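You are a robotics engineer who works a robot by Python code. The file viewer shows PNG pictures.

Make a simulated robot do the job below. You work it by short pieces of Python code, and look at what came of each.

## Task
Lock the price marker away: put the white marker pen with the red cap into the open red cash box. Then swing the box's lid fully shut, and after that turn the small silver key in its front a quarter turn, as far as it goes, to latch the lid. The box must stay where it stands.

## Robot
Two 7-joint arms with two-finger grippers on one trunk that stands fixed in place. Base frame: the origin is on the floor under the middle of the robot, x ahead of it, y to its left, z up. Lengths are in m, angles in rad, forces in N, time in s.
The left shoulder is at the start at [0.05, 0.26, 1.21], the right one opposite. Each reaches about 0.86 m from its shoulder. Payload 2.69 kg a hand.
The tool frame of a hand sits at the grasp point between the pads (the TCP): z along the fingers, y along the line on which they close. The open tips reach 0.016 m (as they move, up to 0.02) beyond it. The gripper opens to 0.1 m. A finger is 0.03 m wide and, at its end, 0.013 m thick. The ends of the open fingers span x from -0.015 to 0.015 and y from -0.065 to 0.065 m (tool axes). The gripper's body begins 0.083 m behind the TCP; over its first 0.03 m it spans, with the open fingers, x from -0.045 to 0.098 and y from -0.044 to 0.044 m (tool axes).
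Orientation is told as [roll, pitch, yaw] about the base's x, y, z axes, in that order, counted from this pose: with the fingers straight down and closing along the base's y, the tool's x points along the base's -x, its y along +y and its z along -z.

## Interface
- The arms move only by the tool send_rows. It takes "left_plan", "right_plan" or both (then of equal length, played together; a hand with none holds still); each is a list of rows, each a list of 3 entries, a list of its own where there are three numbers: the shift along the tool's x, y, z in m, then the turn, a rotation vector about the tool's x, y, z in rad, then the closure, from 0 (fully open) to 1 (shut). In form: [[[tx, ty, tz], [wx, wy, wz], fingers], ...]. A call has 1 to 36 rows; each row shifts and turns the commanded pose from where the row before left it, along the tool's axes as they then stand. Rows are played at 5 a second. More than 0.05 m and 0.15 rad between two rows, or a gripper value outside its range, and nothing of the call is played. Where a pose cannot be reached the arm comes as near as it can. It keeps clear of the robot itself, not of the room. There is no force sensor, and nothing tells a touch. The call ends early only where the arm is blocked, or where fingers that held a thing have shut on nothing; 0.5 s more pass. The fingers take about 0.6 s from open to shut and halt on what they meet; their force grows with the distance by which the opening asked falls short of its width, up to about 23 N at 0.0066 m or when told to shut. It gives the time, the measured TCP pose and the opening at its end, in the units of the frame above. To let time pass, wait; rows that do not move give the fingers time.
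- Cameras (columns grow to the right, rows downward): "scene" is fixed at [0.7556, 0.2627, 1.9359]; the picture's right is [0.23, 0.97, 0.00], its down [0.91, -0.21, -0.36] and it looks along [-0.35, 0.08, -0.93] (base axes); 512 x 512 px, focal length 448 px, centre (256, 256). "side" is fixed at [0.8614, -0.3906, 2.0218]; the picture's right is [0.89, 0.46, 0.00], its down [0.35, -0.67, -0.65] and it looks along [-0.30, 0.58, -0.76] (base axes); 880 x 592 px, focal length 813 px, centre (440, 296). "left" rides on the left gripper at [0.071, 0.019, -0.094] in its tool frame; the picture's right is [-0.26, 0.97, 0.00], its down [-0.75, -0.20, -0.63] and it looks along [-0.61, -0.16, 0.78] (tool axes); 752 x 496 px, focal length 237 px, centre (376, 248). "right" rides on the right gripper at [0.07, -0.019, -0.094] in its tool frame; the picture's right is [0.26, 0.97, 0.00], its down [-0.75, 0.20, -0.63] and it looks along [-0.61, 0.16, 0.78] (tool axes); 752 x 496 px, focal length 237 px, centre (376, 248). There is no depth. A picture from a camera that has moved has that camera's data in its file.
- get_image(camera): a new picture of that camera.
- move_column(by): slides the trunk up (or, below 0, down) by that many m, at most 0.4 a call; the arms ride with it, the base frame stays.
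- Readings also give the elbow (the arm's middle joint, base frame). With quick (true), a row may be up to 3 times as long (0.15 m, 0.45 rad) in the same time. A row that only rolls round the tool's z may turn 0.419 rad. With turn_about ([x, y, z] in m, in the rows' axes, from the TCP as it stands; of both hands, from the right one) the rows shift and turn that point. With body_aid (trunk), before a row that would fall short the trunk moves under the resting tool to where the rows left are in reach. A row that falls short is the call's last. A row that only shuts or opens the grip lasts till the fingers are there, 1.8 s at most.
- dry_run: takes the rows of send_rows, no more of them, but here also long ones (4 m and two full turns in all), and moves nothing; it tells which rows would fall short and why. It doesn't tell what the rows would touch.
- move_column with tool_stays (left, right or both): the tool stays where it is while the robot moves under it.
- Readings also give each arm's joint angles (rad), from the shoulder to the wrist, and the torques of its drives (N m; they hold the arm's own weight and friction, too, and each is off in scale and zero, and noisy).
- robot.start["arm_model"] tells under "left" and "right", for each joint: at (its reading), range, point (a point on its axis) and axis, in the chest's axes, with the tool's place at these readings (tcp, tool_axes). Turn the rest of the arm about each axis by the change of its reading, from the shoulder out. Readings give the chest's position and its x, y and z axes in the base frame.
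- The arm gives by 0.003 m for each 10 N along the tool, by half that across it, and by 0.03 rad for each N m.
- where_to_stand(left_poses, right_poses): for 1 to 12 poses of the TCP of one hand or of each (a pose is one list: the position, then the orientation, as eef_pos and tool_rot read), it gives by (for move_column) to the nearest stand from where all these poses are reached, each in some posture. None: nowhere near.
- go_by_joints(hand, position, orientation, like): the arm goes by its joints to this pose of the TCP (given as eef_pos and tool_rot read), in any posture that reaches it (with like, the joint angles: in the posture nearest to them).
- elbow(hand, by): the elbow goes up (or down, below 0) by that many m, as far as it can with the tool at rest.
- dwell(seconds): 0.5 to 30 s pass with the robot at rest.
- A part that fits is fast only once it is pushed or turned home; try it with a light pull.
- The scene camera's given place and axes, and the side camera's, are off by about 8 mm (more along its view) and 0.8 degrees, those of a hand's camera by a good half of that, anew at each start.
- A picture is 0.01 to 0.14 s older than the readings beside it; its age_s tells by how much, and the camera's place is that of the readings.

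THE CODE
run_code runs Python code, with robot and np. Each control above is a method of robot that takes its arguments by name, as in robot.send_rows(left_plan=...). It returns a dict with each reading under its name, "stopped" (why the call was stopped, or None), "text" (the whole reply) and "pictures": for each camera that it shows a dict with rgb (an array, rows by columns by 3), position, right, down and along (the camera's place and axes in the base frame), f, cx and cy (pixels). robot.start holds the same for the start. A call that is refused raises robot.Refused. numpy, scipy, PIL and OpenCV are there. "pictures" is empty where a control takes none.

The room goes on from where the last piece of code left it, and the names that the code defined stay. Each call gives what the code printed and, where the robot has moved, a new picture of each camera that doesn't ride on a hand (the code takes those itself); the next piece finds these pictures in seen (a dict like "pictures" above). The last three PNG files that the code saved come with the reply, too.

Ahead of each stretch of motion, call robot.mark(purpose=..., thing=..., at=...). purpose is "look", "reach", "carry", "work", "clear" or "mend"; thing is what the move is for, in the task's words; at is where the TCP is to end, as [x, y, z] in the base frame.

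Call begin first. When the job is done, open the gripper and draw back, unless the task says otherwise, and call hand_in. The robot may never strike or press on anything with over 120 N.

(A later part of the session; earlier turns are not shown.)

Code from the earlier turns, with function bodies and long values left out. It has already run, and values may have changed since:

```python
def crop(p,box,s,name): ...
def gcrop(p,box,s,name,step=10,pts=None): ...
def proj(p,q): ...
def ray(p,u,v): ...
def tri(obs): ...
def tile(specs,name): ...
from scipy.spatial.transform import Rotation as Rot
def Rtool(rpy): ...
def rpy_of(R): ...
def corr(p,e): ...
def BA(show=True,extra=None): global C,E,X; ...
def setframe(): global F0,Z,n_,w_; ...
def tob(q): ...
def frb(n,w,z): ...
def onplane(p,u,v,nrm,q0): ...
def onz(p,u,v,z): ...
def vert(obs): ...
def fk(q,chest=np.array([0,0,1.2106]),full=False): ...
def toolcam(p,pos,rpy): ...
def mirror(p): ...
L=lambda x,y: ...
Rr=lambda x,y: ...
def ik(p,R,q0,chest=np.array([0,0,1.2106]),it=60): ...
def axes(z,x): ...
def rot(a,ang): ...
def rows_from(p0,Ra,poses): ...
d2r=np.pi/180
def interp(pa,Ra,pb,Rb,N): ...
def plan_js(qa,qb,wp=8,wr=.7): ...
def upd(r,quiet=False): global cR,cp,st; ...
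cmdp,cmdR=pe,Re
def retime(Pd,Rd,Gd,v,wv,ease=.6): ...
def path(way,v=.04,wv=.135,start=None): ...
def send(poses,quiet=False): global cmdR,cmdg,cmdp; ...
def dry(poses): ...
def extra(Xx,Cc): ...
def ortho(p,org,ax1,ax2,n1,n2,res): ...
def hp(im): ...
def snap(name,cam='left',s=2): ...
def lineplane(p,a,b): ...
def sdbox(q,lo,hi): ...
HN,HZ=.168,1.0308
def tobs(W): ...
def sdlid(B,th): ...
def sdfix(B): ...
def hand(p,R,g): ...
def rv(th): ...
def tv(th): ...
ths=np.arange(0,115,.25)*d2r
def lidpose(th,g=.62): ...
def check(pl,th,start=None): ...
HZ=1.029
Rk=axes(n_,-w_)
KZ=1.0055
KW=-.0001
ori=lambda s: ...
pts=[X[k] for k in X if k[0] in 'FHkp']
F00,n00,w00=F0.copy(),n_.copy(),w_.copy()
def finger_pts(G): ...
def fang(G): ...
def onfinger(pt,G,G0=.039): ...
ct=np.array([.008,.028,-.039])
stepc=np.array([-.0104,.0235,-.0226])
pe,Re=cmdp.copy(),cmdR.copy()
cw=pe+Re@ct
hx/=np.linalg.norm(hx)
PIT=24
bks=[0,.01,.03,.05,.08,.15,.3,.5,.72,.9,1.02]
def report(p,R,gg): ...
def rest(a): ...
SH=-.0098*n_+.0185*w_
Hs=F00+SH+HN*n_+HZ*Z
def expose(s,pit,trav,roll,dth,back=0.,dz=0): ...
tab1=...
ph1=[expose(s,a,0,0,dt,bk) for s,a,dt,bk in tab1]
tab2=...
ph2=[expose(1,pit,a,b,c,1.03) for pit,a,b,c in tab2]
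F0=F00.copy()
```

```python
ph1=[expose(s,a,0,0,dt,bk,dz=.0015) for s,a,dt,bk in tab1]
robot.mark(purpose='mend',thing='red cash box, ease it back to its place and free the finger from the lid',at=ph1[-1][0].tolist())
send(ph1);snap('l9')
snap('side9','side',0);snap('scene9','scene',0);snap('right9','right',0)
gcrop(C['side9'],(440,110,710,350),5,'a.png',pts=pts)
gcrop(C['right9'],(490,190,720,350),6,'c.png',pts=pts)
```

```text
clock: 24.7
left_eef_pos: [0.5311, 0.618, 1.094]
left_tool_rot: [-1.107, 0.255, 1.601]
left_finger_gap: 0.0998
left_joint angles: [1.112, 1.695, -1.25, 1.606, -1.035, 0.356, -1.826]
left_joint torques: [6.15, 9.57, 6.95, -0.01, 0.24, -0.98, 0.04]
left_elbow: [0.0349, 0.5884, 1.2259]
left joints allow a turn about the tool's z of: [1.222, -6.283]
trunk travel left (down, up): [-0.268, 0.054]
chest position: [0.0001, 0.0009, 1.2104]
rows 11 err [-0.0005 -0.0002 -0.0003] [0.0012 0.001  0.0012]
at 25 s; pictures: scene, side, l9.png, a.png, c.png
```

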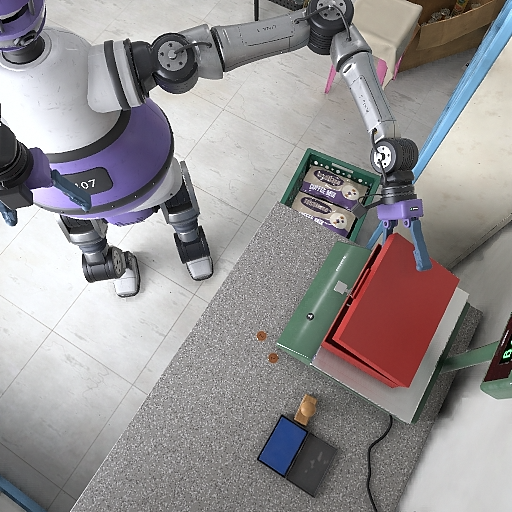

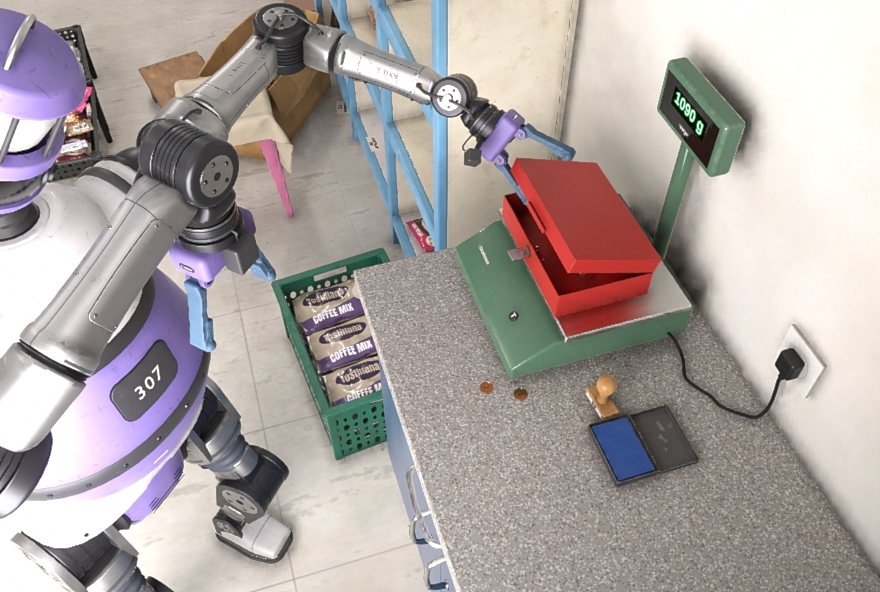

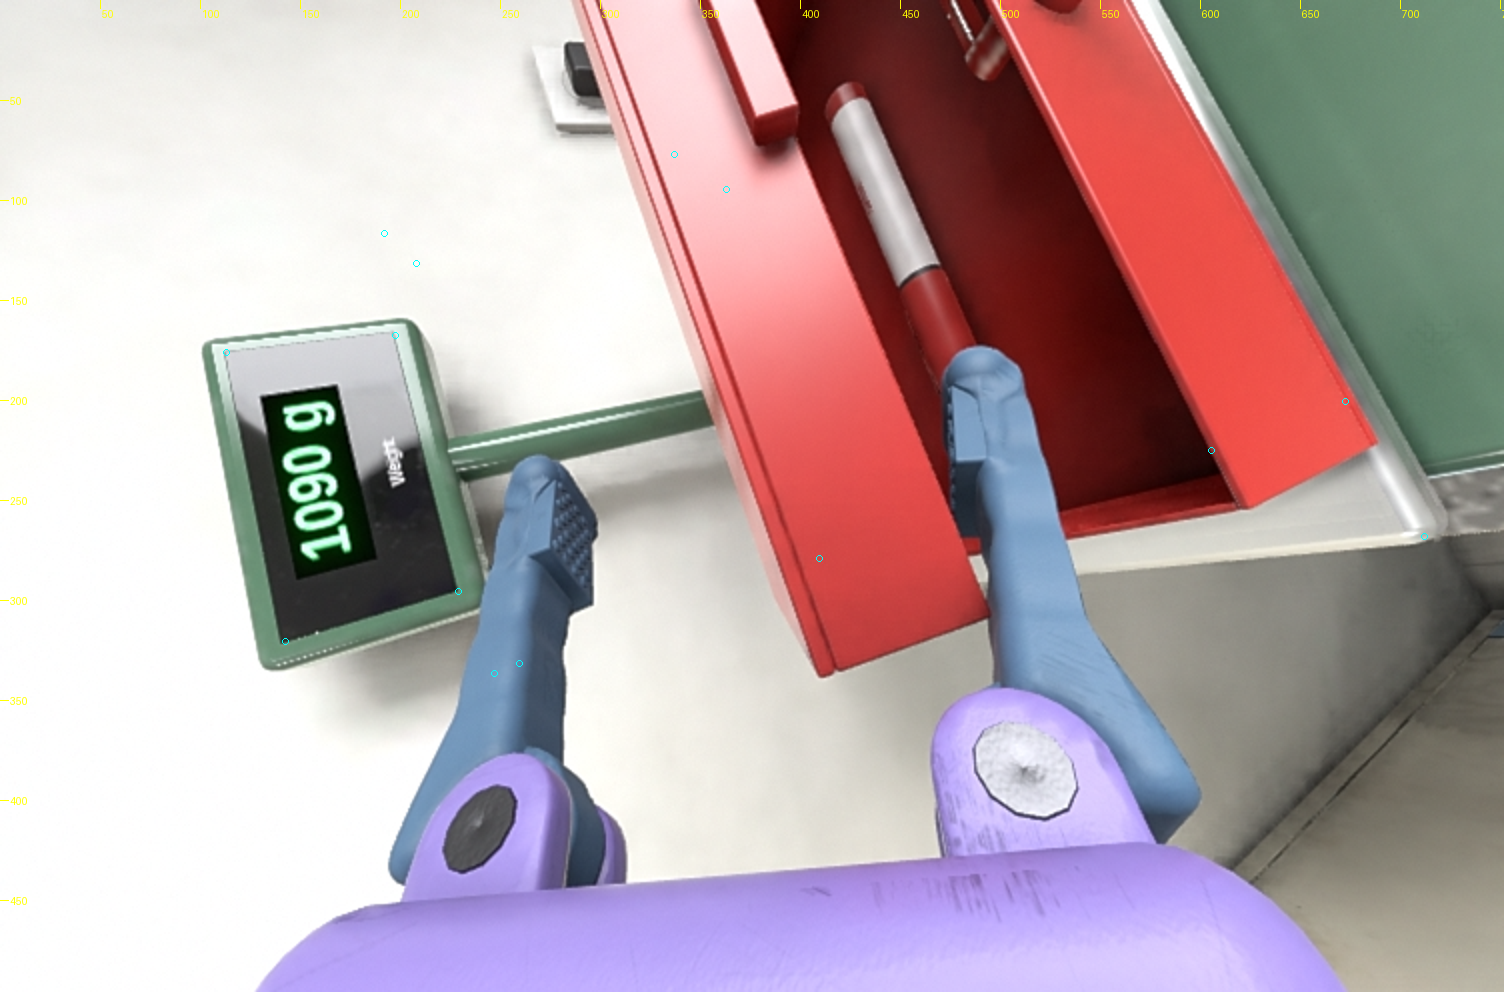

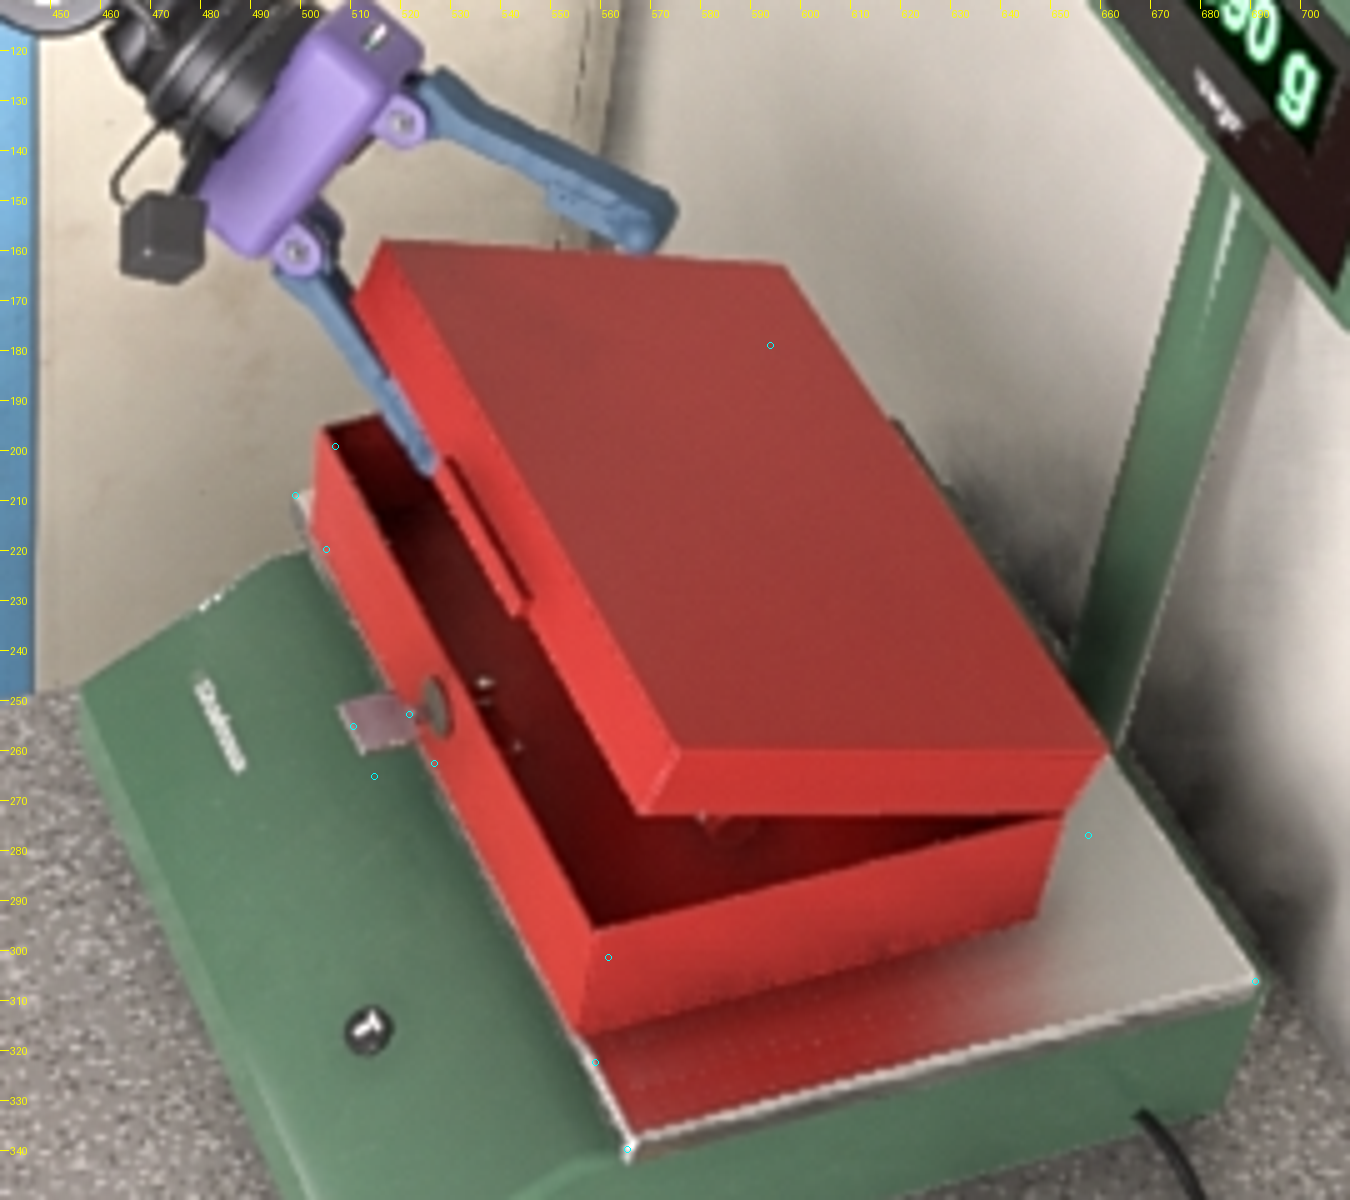

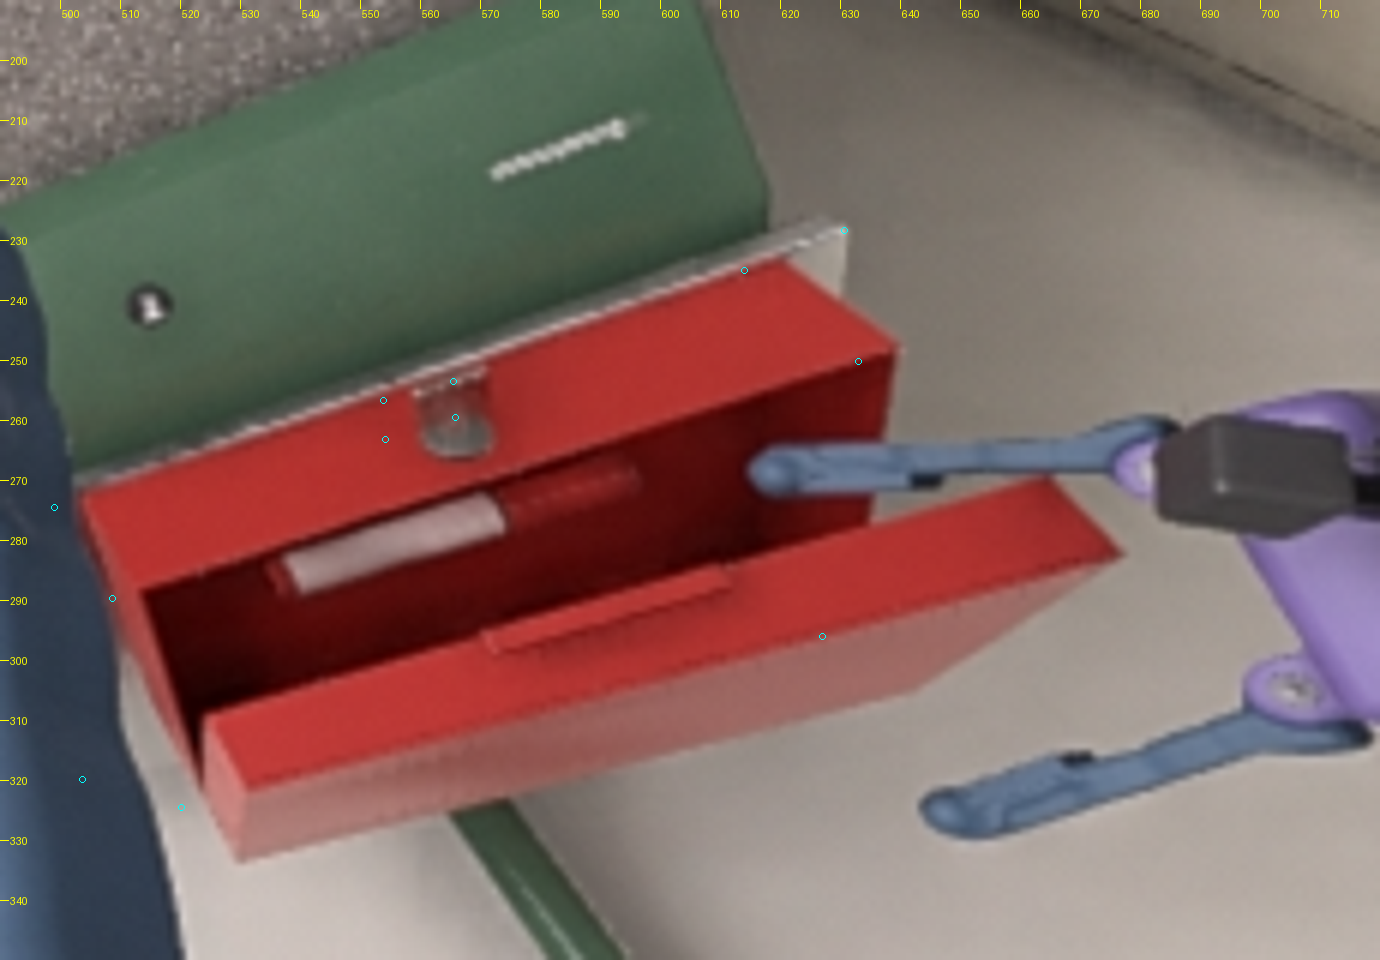

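```python
obs=dict(FLt=[('l9',1251/2,508/2),('right9',490+899/6,190+345/6),('side9',440+322/5,110+428/5)],FRt=[('right9',490+140/6,190+591/6),('side9',440+594/5,110+930/5)],
 lidFL=[('l9',993/2,616/2),('right9',490+1050/6,190+476/6),('side9',440+354/5,110+298/5)],lidFLtop=[('l9',820/2,677/2),('right9',490+1124/6,190+553/6),('side9',440+384/5,110+240/5)])
Y={}
for k,o in obs.items():
    q,r=tri([(C[v],a,b) for v,a,b in o]);Y[k]=q;print(k,tob(q),'tool',cR.T@(q-cp),r)
print(cR.T@np.array([n_,w_,Z]).T)
```

```text
FLt [-0.0006  0.1354  1.026 ] tool [-0.0069  0.0914 -0.0296] [array([-0.4,  0. ]), array([-0.2, -0. ]), array([-0. , -0.1])]
FRt [-0.0011 -0.1132  1.0285] tool [0.1685 0.0535 0.1425] [array([0.1, 0. ]), array([-0. ,  0.1])]
lidFL [0.0078 0.1358 1.0827] tool [ 0.0016  0.0383 -0.0496] [array([-2.5,  2.1]), array([ 0.2, -0. ]), array([-0.2,  0.6])]
lidFLtop [0.0171 0.1356 1.1082] tool [ 0.0019  0.0117 -0.0552] [array([ 1.2, -0.3]), array([-0.1,  0.2]), array([-0.1, -0.1])]
[[-0.6665 -0.7016  0.2522]
 [-0.4797  0.1445 -0.8654]
 [ 0.5707 -0.6978 -0.4329]]
at 25 s; pictures: none, as the robot has not moved
```

```python
F0=F00-.0008*n_+.0112*w_
tab2=[(13,-.008,0,12),(13,-.002,0,12),(13,.004,1,12),(12.5,.010,4,11.8),(10.5,.017,7,10.9),(8,.024,8,9.8),(6,.030,8,8.8),(4,.035,7,7.7),(2,.040,6,6.5),(0,.045,5,5.2),(-1,.050,5,4),(-2,.057,4,2.5)]
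ph2=[expose(1,pit,a+.0118,b,c,1.03,dz=.0015) for pit,a,b,c in tab2]
for x in ph2:report(*x)
R1=ph2[-1][1];ori=lambda s:R1@Rot.from_rotvec(Rot.from_matrix(R1.T@Rk).as_rotvec()*s).as_matrix()
togo=path([(frb(.0,.16,1.075),ori(.15),.1),(frb(-.05,.135,1.05),ori(.42),.3),(frb(-.08,.075,1.025),ori(.72),.5),(frb(-.083,.02,KZ+.002),ori(.96),.68),(frb(-.072,KW,KZ),Rk,.7)],start=ph2[-1],v=.032)
check(togo,0,start=ph2[-1])
turn=[(frb(-.035,KW,KZ),Rk@rot([0,0,1],-a*d2r),1) for a in(0,30,60,100)]
dry(ph2+togo+turn)
```

```text
[0.0568 0.0891 1.0943] 0.0 lid 17.8 at [ 0.004   0.0402 -0.0454] step above rim -0.0079 w 0.1188 box 0.0128 upper 0.03
[0.0568 0.0951 1.0943] 0.0 lid 17.0 at [ 0.008   0.0417 -0.0408] step above rim -0.0059 w 0.1248 box 0.0085 upper 0.035
[0.0564 0.1006 1.0946] 0.0 lid 16.0 at [ 0.012   0.0434 -0.0354] step above rim -0.003 w 0.1308 box 0.0048 upper 0.039
[0.0548 0.1052 1.0955] 0.0 lid 14.8 at [ 0.0104  0.0428 -0.0236] step above rim 0.0009 w 0.1366 box 0.003 upper 0.044
[0.0521 0.1113 1.0962] 0.0 lid 12.5 at [ 0.0104  0.0452 -0.0151] step above rim 0.0058 w 0.1433 box 0.0025 upper 0.051
[0.0499 0.1188 1.0965] 0.0 lid 9.8 at [ 0.0104  0.0483 -0.0043] step above rim 0.0109 w 0.1501 box 0.0031 upper 0.056
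[0.0483 0.1256 1.0961] 0.0 lid 7.8 at [0.0104 0.0505 0.0033] step above rim 0.0139 w 0.156 box 0.0031 upper 0.062
[0.0469 0.132  1.0953] 0.0 lid 6.8 at [0.0135 0.0505 0.0101] step above rim 0.0139 w 0.1609 box 0.0026 upper 0.066
[0.0455 0.1384 1.0943] 0.0 lid 5.5 at [0.0135 0.0518 0.0131] step above rim 0.0142 w 0.1659 box 0.0022 upper 0.07
[0.0438 0.1448 1.0929] 0.0 lid 0.0 at [-0.012   0.0345 -0.07  ] step above rim 0.0246 w 0.1708 box 0.0041 upper 0.074
[0.0421 0.1503 1.091 ] 0.0 lid 0.0 at [-0.012   0.0345 -0.07  ] step above rim 0.022 w 0.1757 box 0.0077 upper 0.078
[0.0407 0.1583 1.0882] 0.0 lid 0.0 at [-0.012   0.0345 -0.07  ] step above rim 0.0183 w 0.1827 box 0.0139 upper 0.083
[0.0288 0.1605 1.0849] 0.03 lid 0.014 {'box': 0.014}
[0.0067 0.1613 1.0777] 0.08 lid 0.015 {'box': 0.015}
[-0.0208  0.153   1.0655] 0.18 lid 0.013 {'box': 0.013, 'scale': 0.035}
[-0.0455  0.139   1.0527] 0.28 lid 0.024 {'box': 0.021, 'scale': 0.038}
[-0.0634  0.1167  1.0409] 0.37 lid 0.037 {'box': 0.032, 'scale': 0.037}
[-0.0751  0.0897  1.0305] 0.45 lid 0.044 {'scale': 0.031}
[-0.0834  0.0616  1.0199] 0.55 lid 0.054 {'scale': 0.025}
[-0.0855  0.0322  1.0102] 0.64 lid 0.062 {'key': 0.037, 'scale': 0.019}
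[-0.0787  0.0104  1.0062] 0.69 lid 0.059 {'key': 0.03, 'scale': 0.016}
[-0.072  -0.0001  1.0055] 0.7 lid 0.053 {'key': 0.024, 'scale': 0.015}
every row is in reach
at 25 s; pictures: scene, side
```

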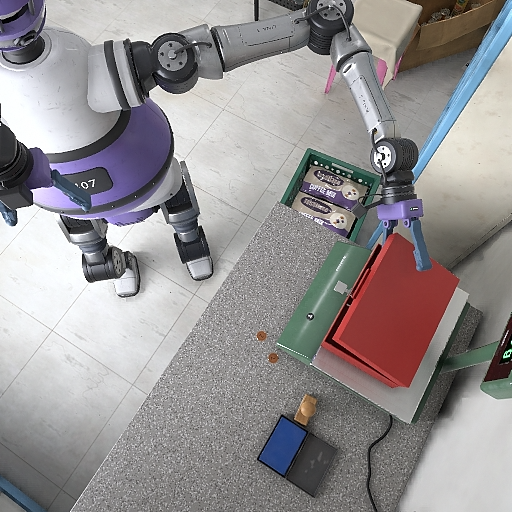

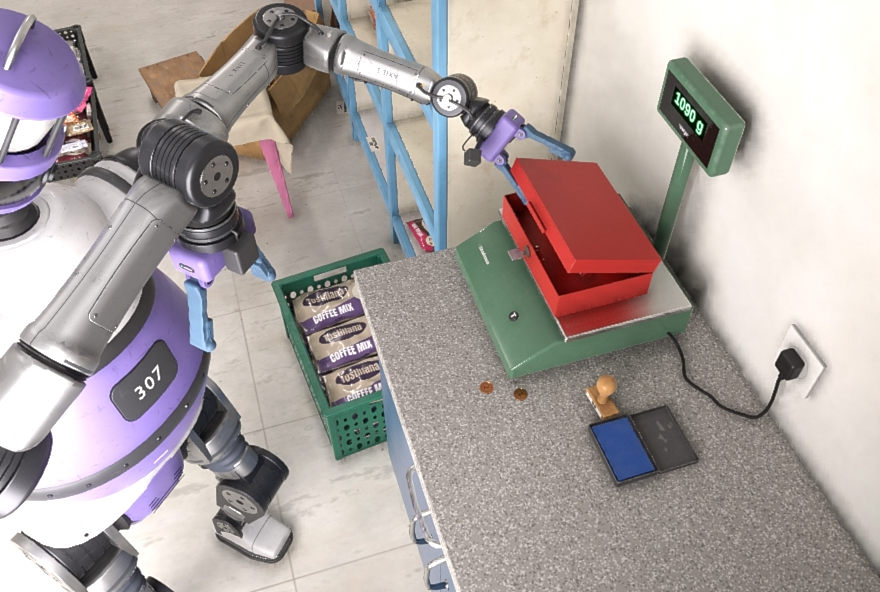

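```python
robot.mark(purpose='work',thing="the cash box's lid, lower it shut",at=ph2[-1][0].tolist())
send(ph2[:4]);snap('l10',s=0)
bp=[Y['FLt'],Y['FRt'],Y['FLt']-.052*Z]
gcrop(C['l10'],(0,0,752,496),2,'a.png',step=50,pts=bp)
snap('right10','right',0);gcrop(C['right10'],(490,190,720,350),6,'c.png',pts=bp)
```

```text
clock: 25.8
left_eef_pos: [0.5148, 0.6307, 1.0958]
left_tool_rot: [-1.131, 0.193, 1.567]
left_finger_gap: 0.0998
left_joint angles: [1.162, 1.737, -1.318, 1.607, -0.894, 0.349, -2.04]
left_joint torques: [5.78, 9.33, 6.84, -0.97, 0.19, -0.84, -0.05]
left_elbow: [0.0196, 0.589, 1.2287]
left joints allow a turn about the tool's z of: [1.047, -6.283]
trunk travel left (down, up): [-0.268, 0.054]
chest position: [0.0005, 0.0007, 1.2104]
rows 4 err [-0.0013 -0.0001  0.0003] [ 0.0067  0.0033 -0.0008]
at 26 s; pictures: scene, side, a.png, c.png
```

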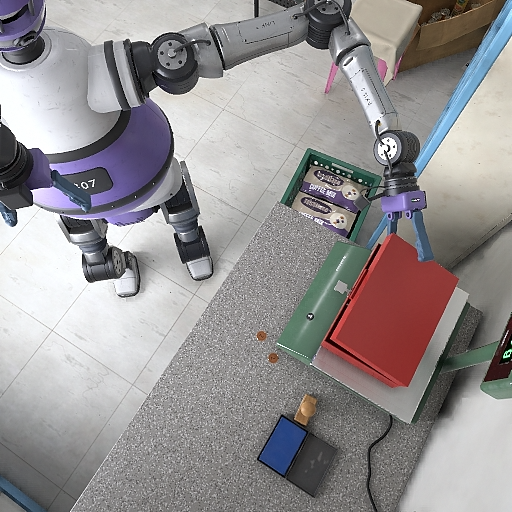

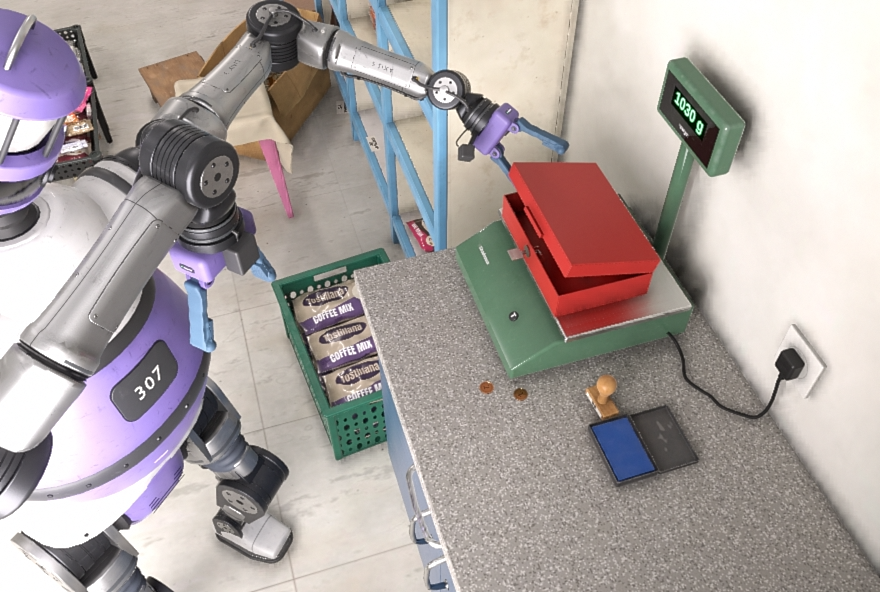

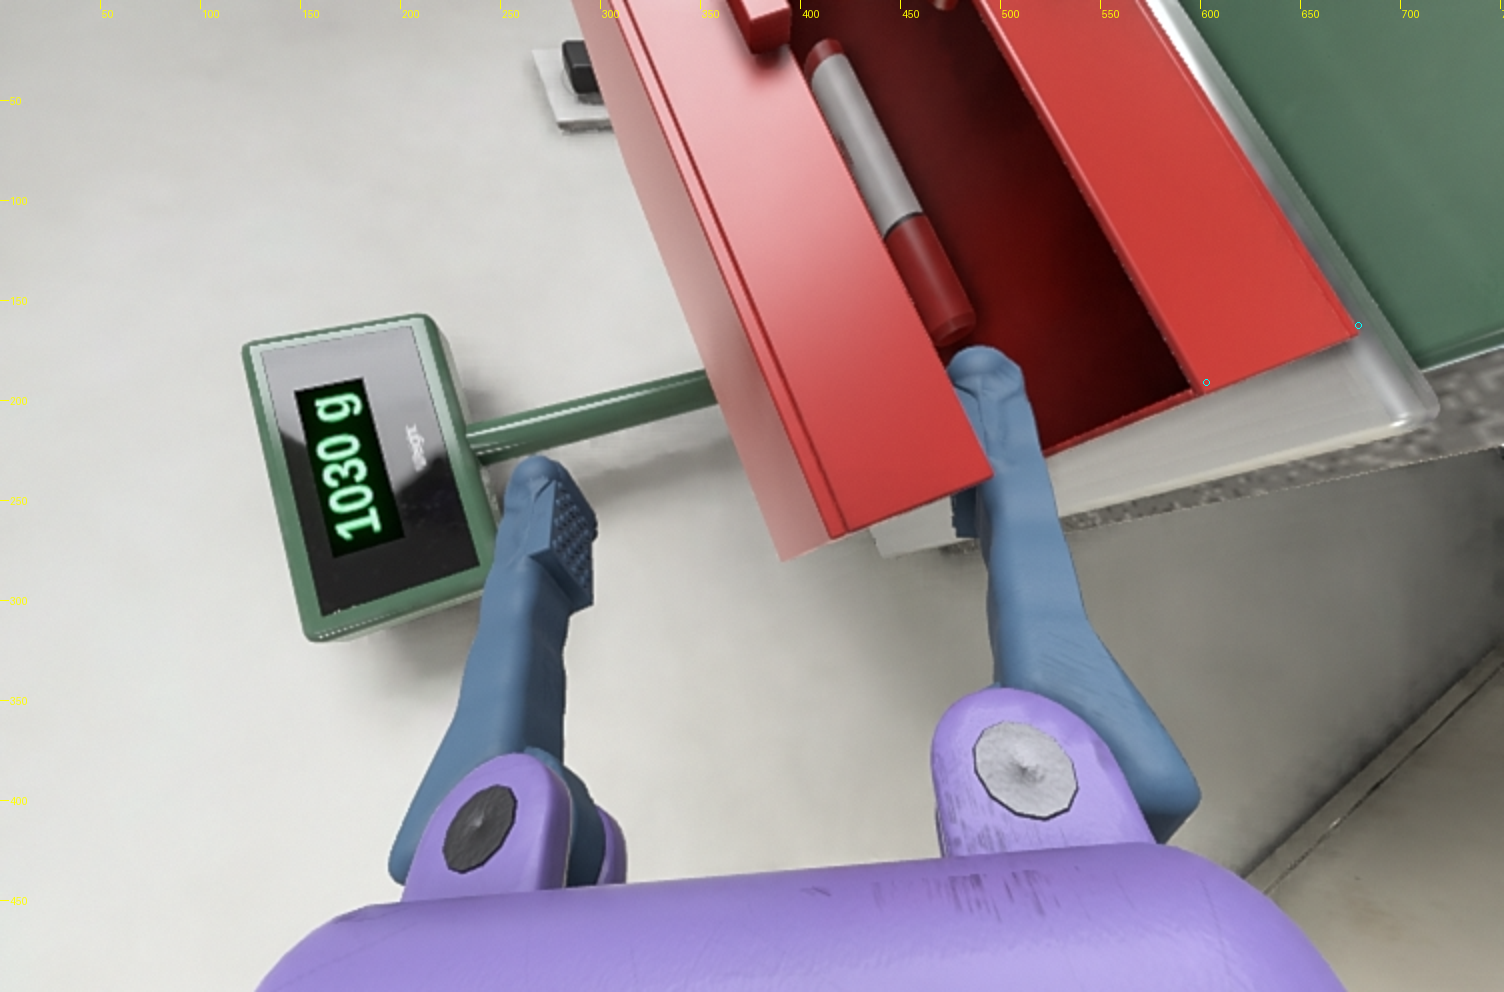

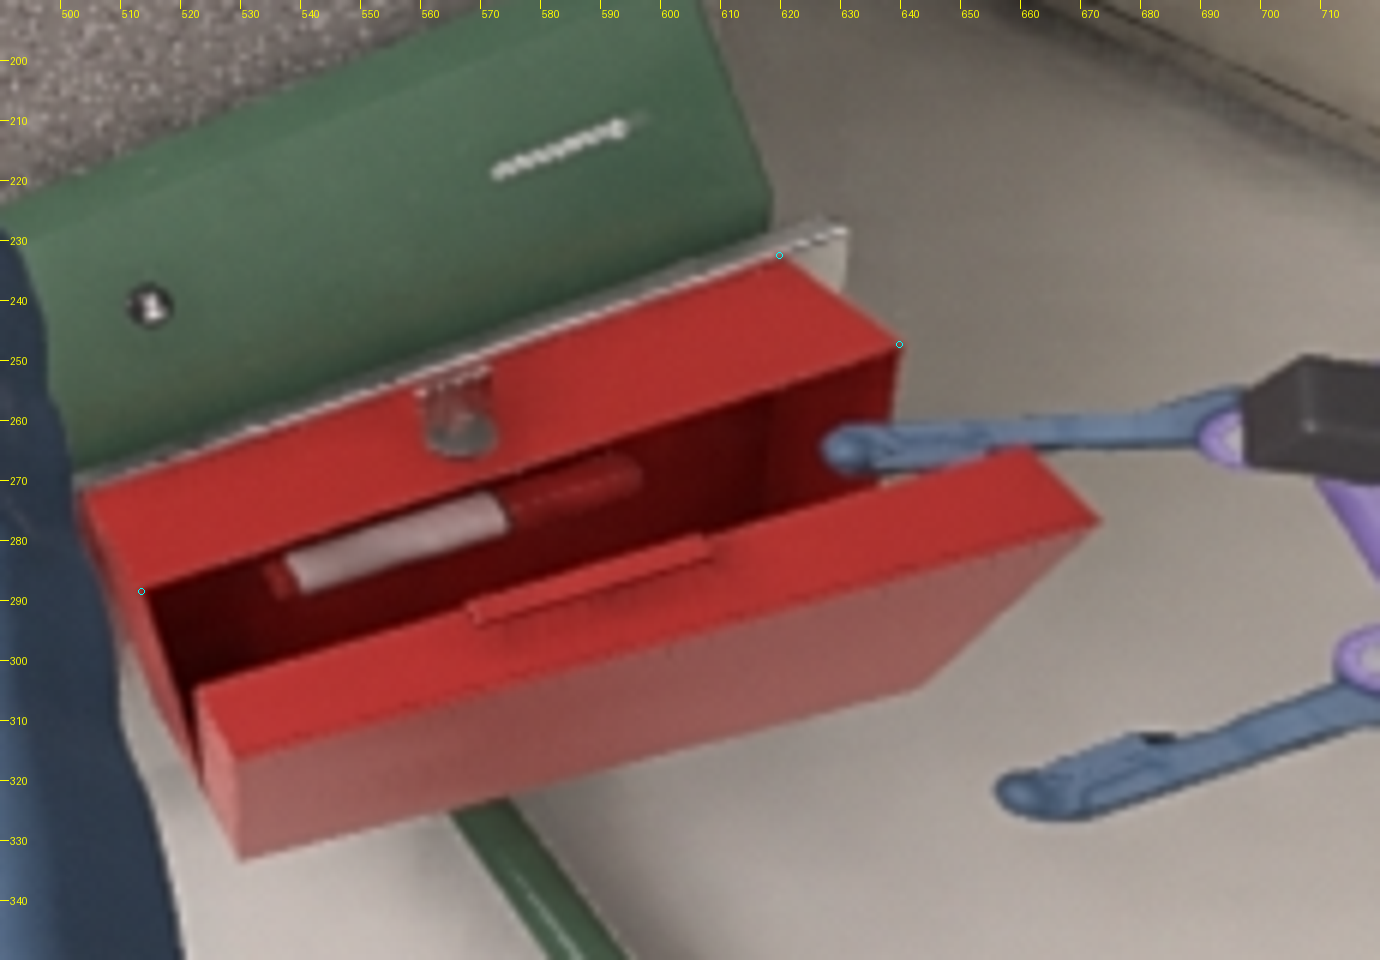

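```python
send(ph2[4:]);snap('l11',s=0)
gcrop(C['l11'],(0,0,752,496),2,'a.png',step=50,pts=bp)
snap('right11','right',0);gcrop(C['right11'],(490,190,720,350),6,'c.png',pts=bp)
```

```text
clock: 27.9
left_eef_pos: [0.4686, 0.6589, 1.0895]
left_tool_rot: [-1.488, 0.071, 1.544]
left_finger_gap: 0.0997
left_joint angles: [2.185, 1.988, -2.232, 1.651, -0.304, 0.281, -3.03]
left_joint torques: [2.04, -12.49, 6.27, 1.69, 0.18, -0.07, 0.03]
left_elbow: [-0.0404, 0.566, 1.1358]
left joints allow a turn about the tool's z of: [0.698, -6.283]
trunk travel left (down, up): [-0.268, 0.054]
chest position: [0.0004, 0.0006, 1.2104]
rows 8 err [0.0001 0.0008 0.0013] [-0.0036 -0.001   0.0057]
at 28 s; pictures: scene, side, a.png, c.png
```

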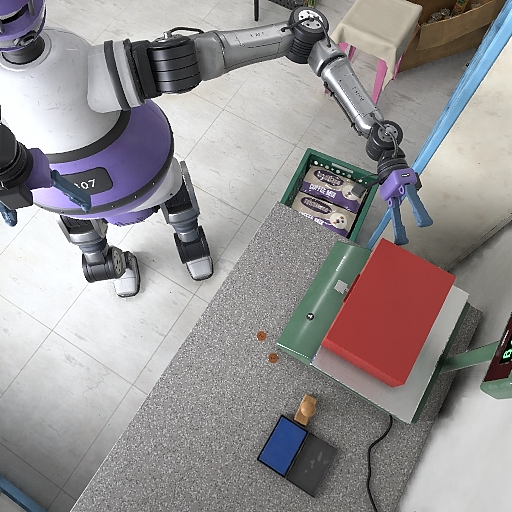

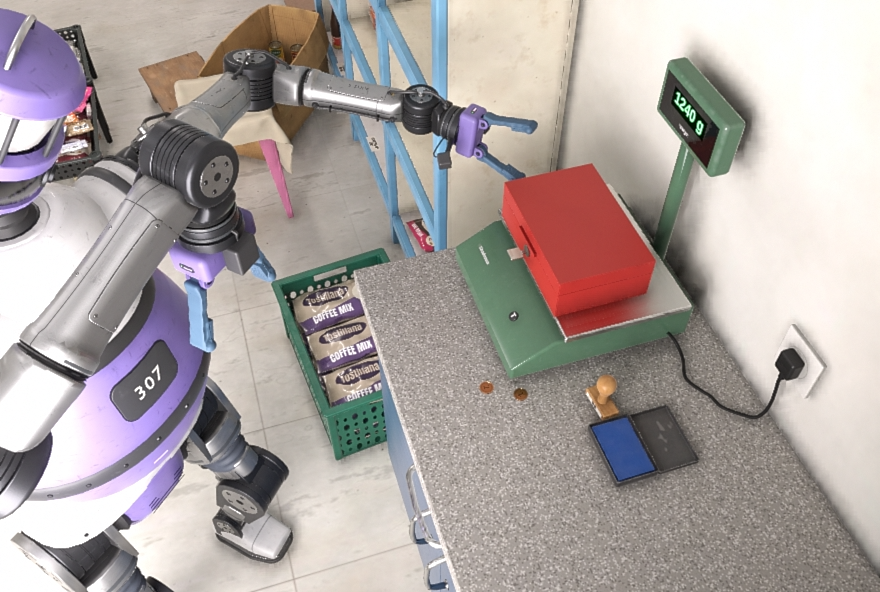

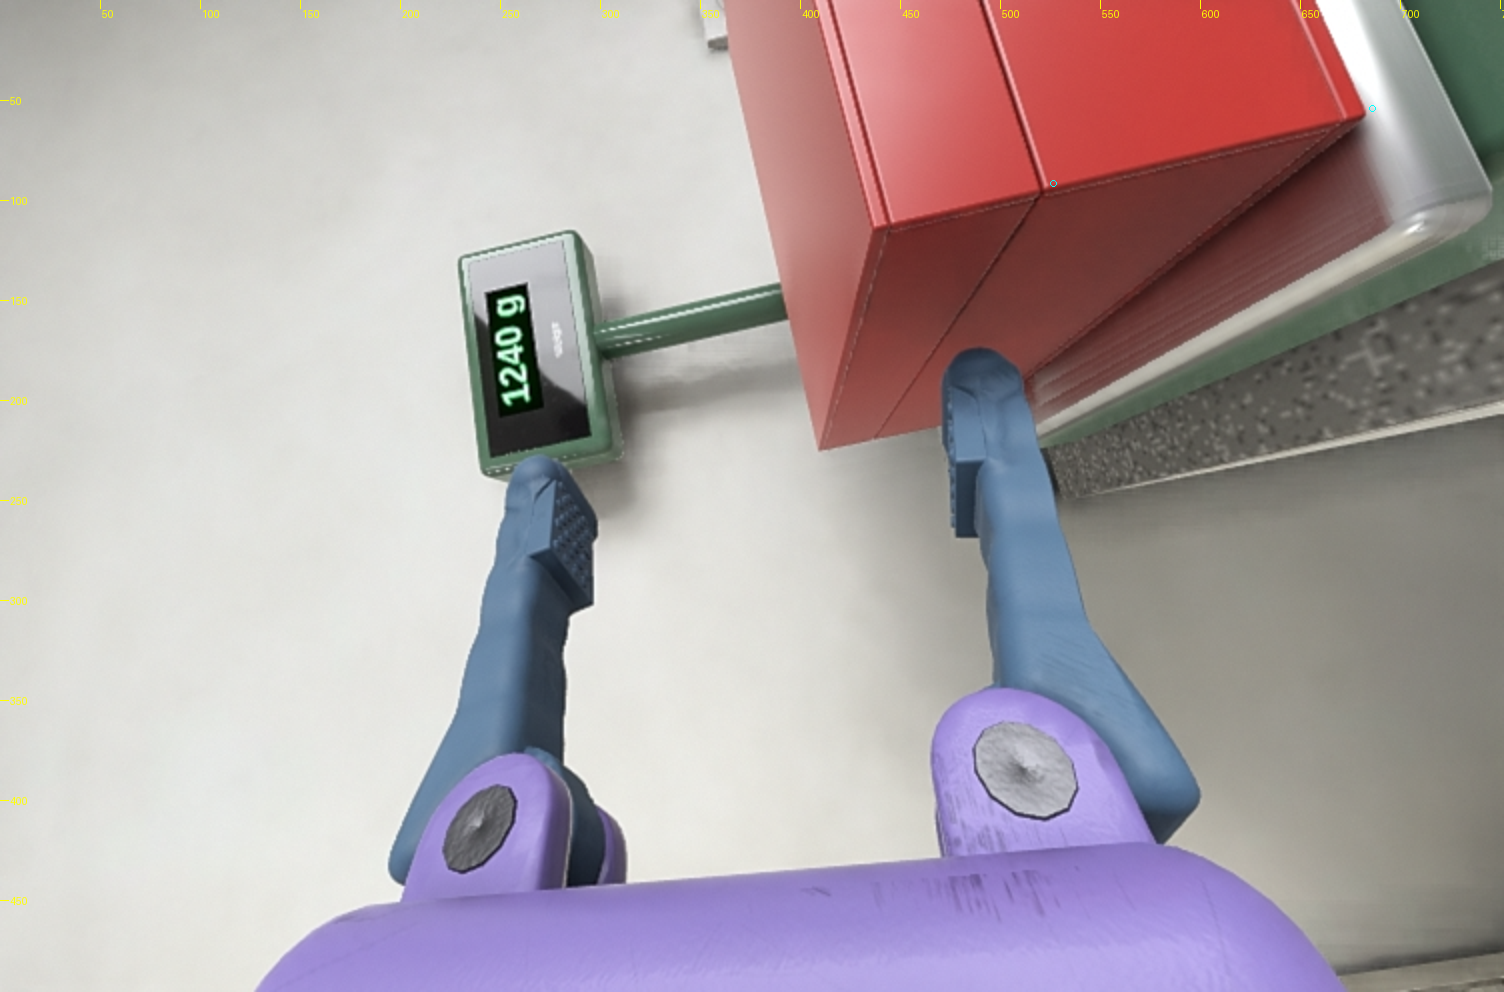

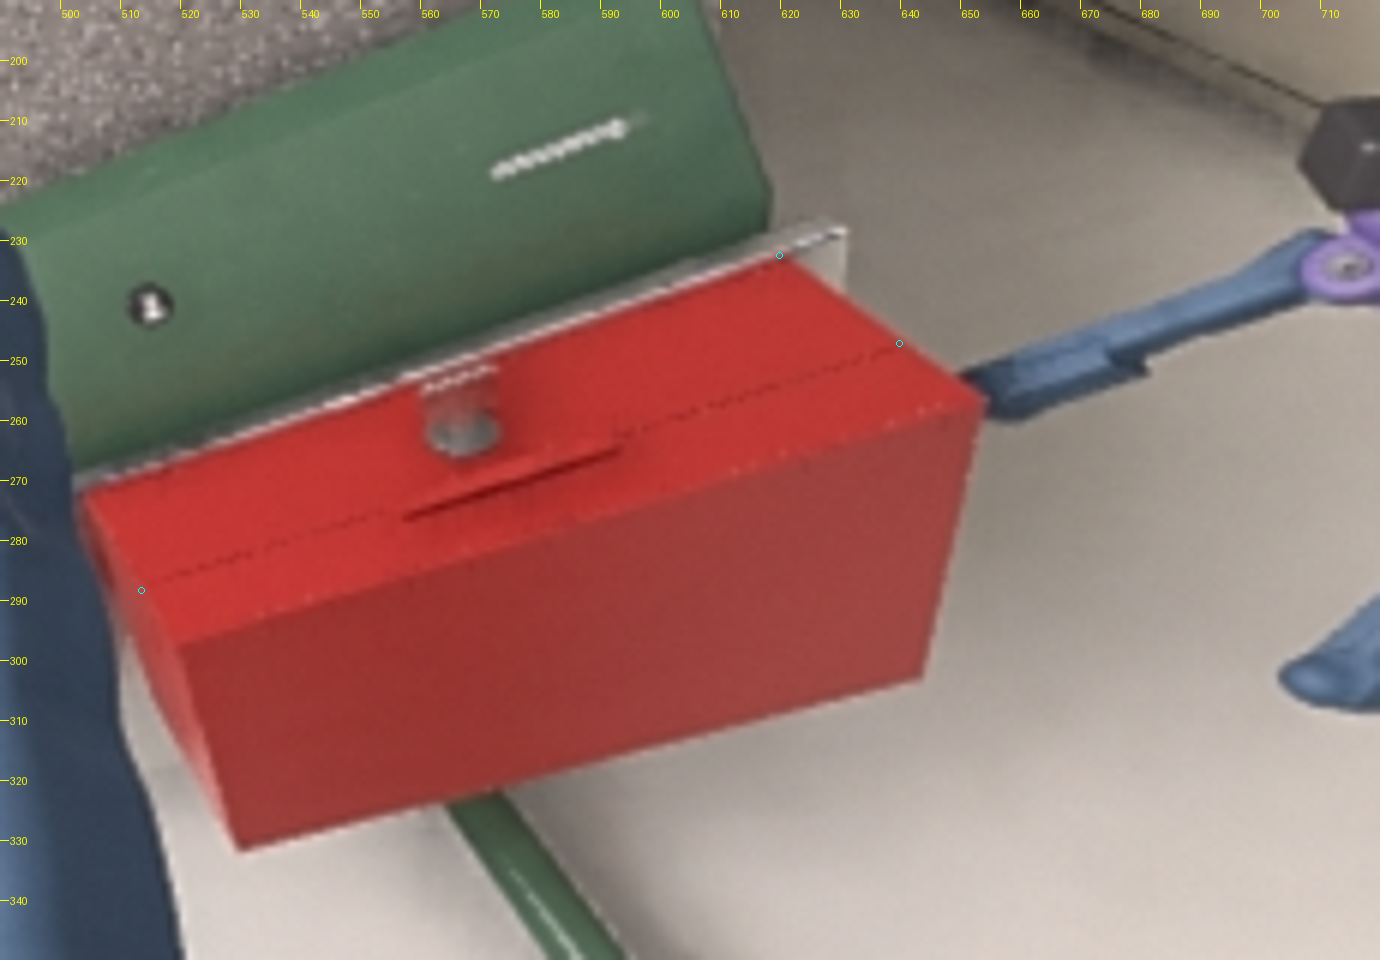

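```python
F0=F00-.0008*n_+.013*w_
togo=path([(frb(-.003,.163,1.075),ori(.15),.1),(frb(-.055,.138,1.05),ori(.42),.3),(frb(-.082,.075,1.025),ori(.72),.5),(frb(-.083,.02,KZ+.002),ori(.96),.68),(frb(-.070,KW,KZ),Rk,.72)],v=.032)
turn=[(frb(-.035,KW,KZ),Rk@rot([0,0,1],-a*d2r),1) for a in(0,30,60,100)]
t=robot.dry_run(left_plan=rows_from(cmdp,cmdR,togo+turn))['text'];print(t)
if 'every row' in t:
    robot.mark(purpose='reach',thing='small silver key',at=frb(-.035,KW,KZ).tolist())
    send(togo);snap('l12',s=0)
    kp=[X[k]+F0-F00 for k in('kFL','kFR','kBL','kBR')]
    gcrop(C['l12'],(0,0,752,496),2,'a.png',step=50,pts=kp)
    gcrop(C['l12'],(300,110,460,260),8,'b.png',pts=kp)
```

```text
every row is in reach
clock: 30.5
left_eef_pos: [0.5017, 0.4676, 1.0055]
left_tool_rot: [-1.572, 0.0, 2.363]
left_finger_gap: 0.0293
left_joint angles: [1.461, 1.105, -2.138, 2.037, -0.236, -1.808, -2.566]
left_joint torques: [9.42, 1.94, 4.49, 0.89, -0.6, -0.48, 0.0]
left_elbow: [0.212, 0.5495, 1.1825]
left joints allow a turn about the tool's z of: [0.524, -5.934]
trunk travel left (down, up): [-0.268, 0.054]
chest position: [-0.0007, 0.0001, 1.2101]
rows 11 err [-0.0001 -0.0017  0.    ] [ 0.0012 -0.0022  0.    ]
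at 30 s; pictures: scene, side, a.png, b.png
```

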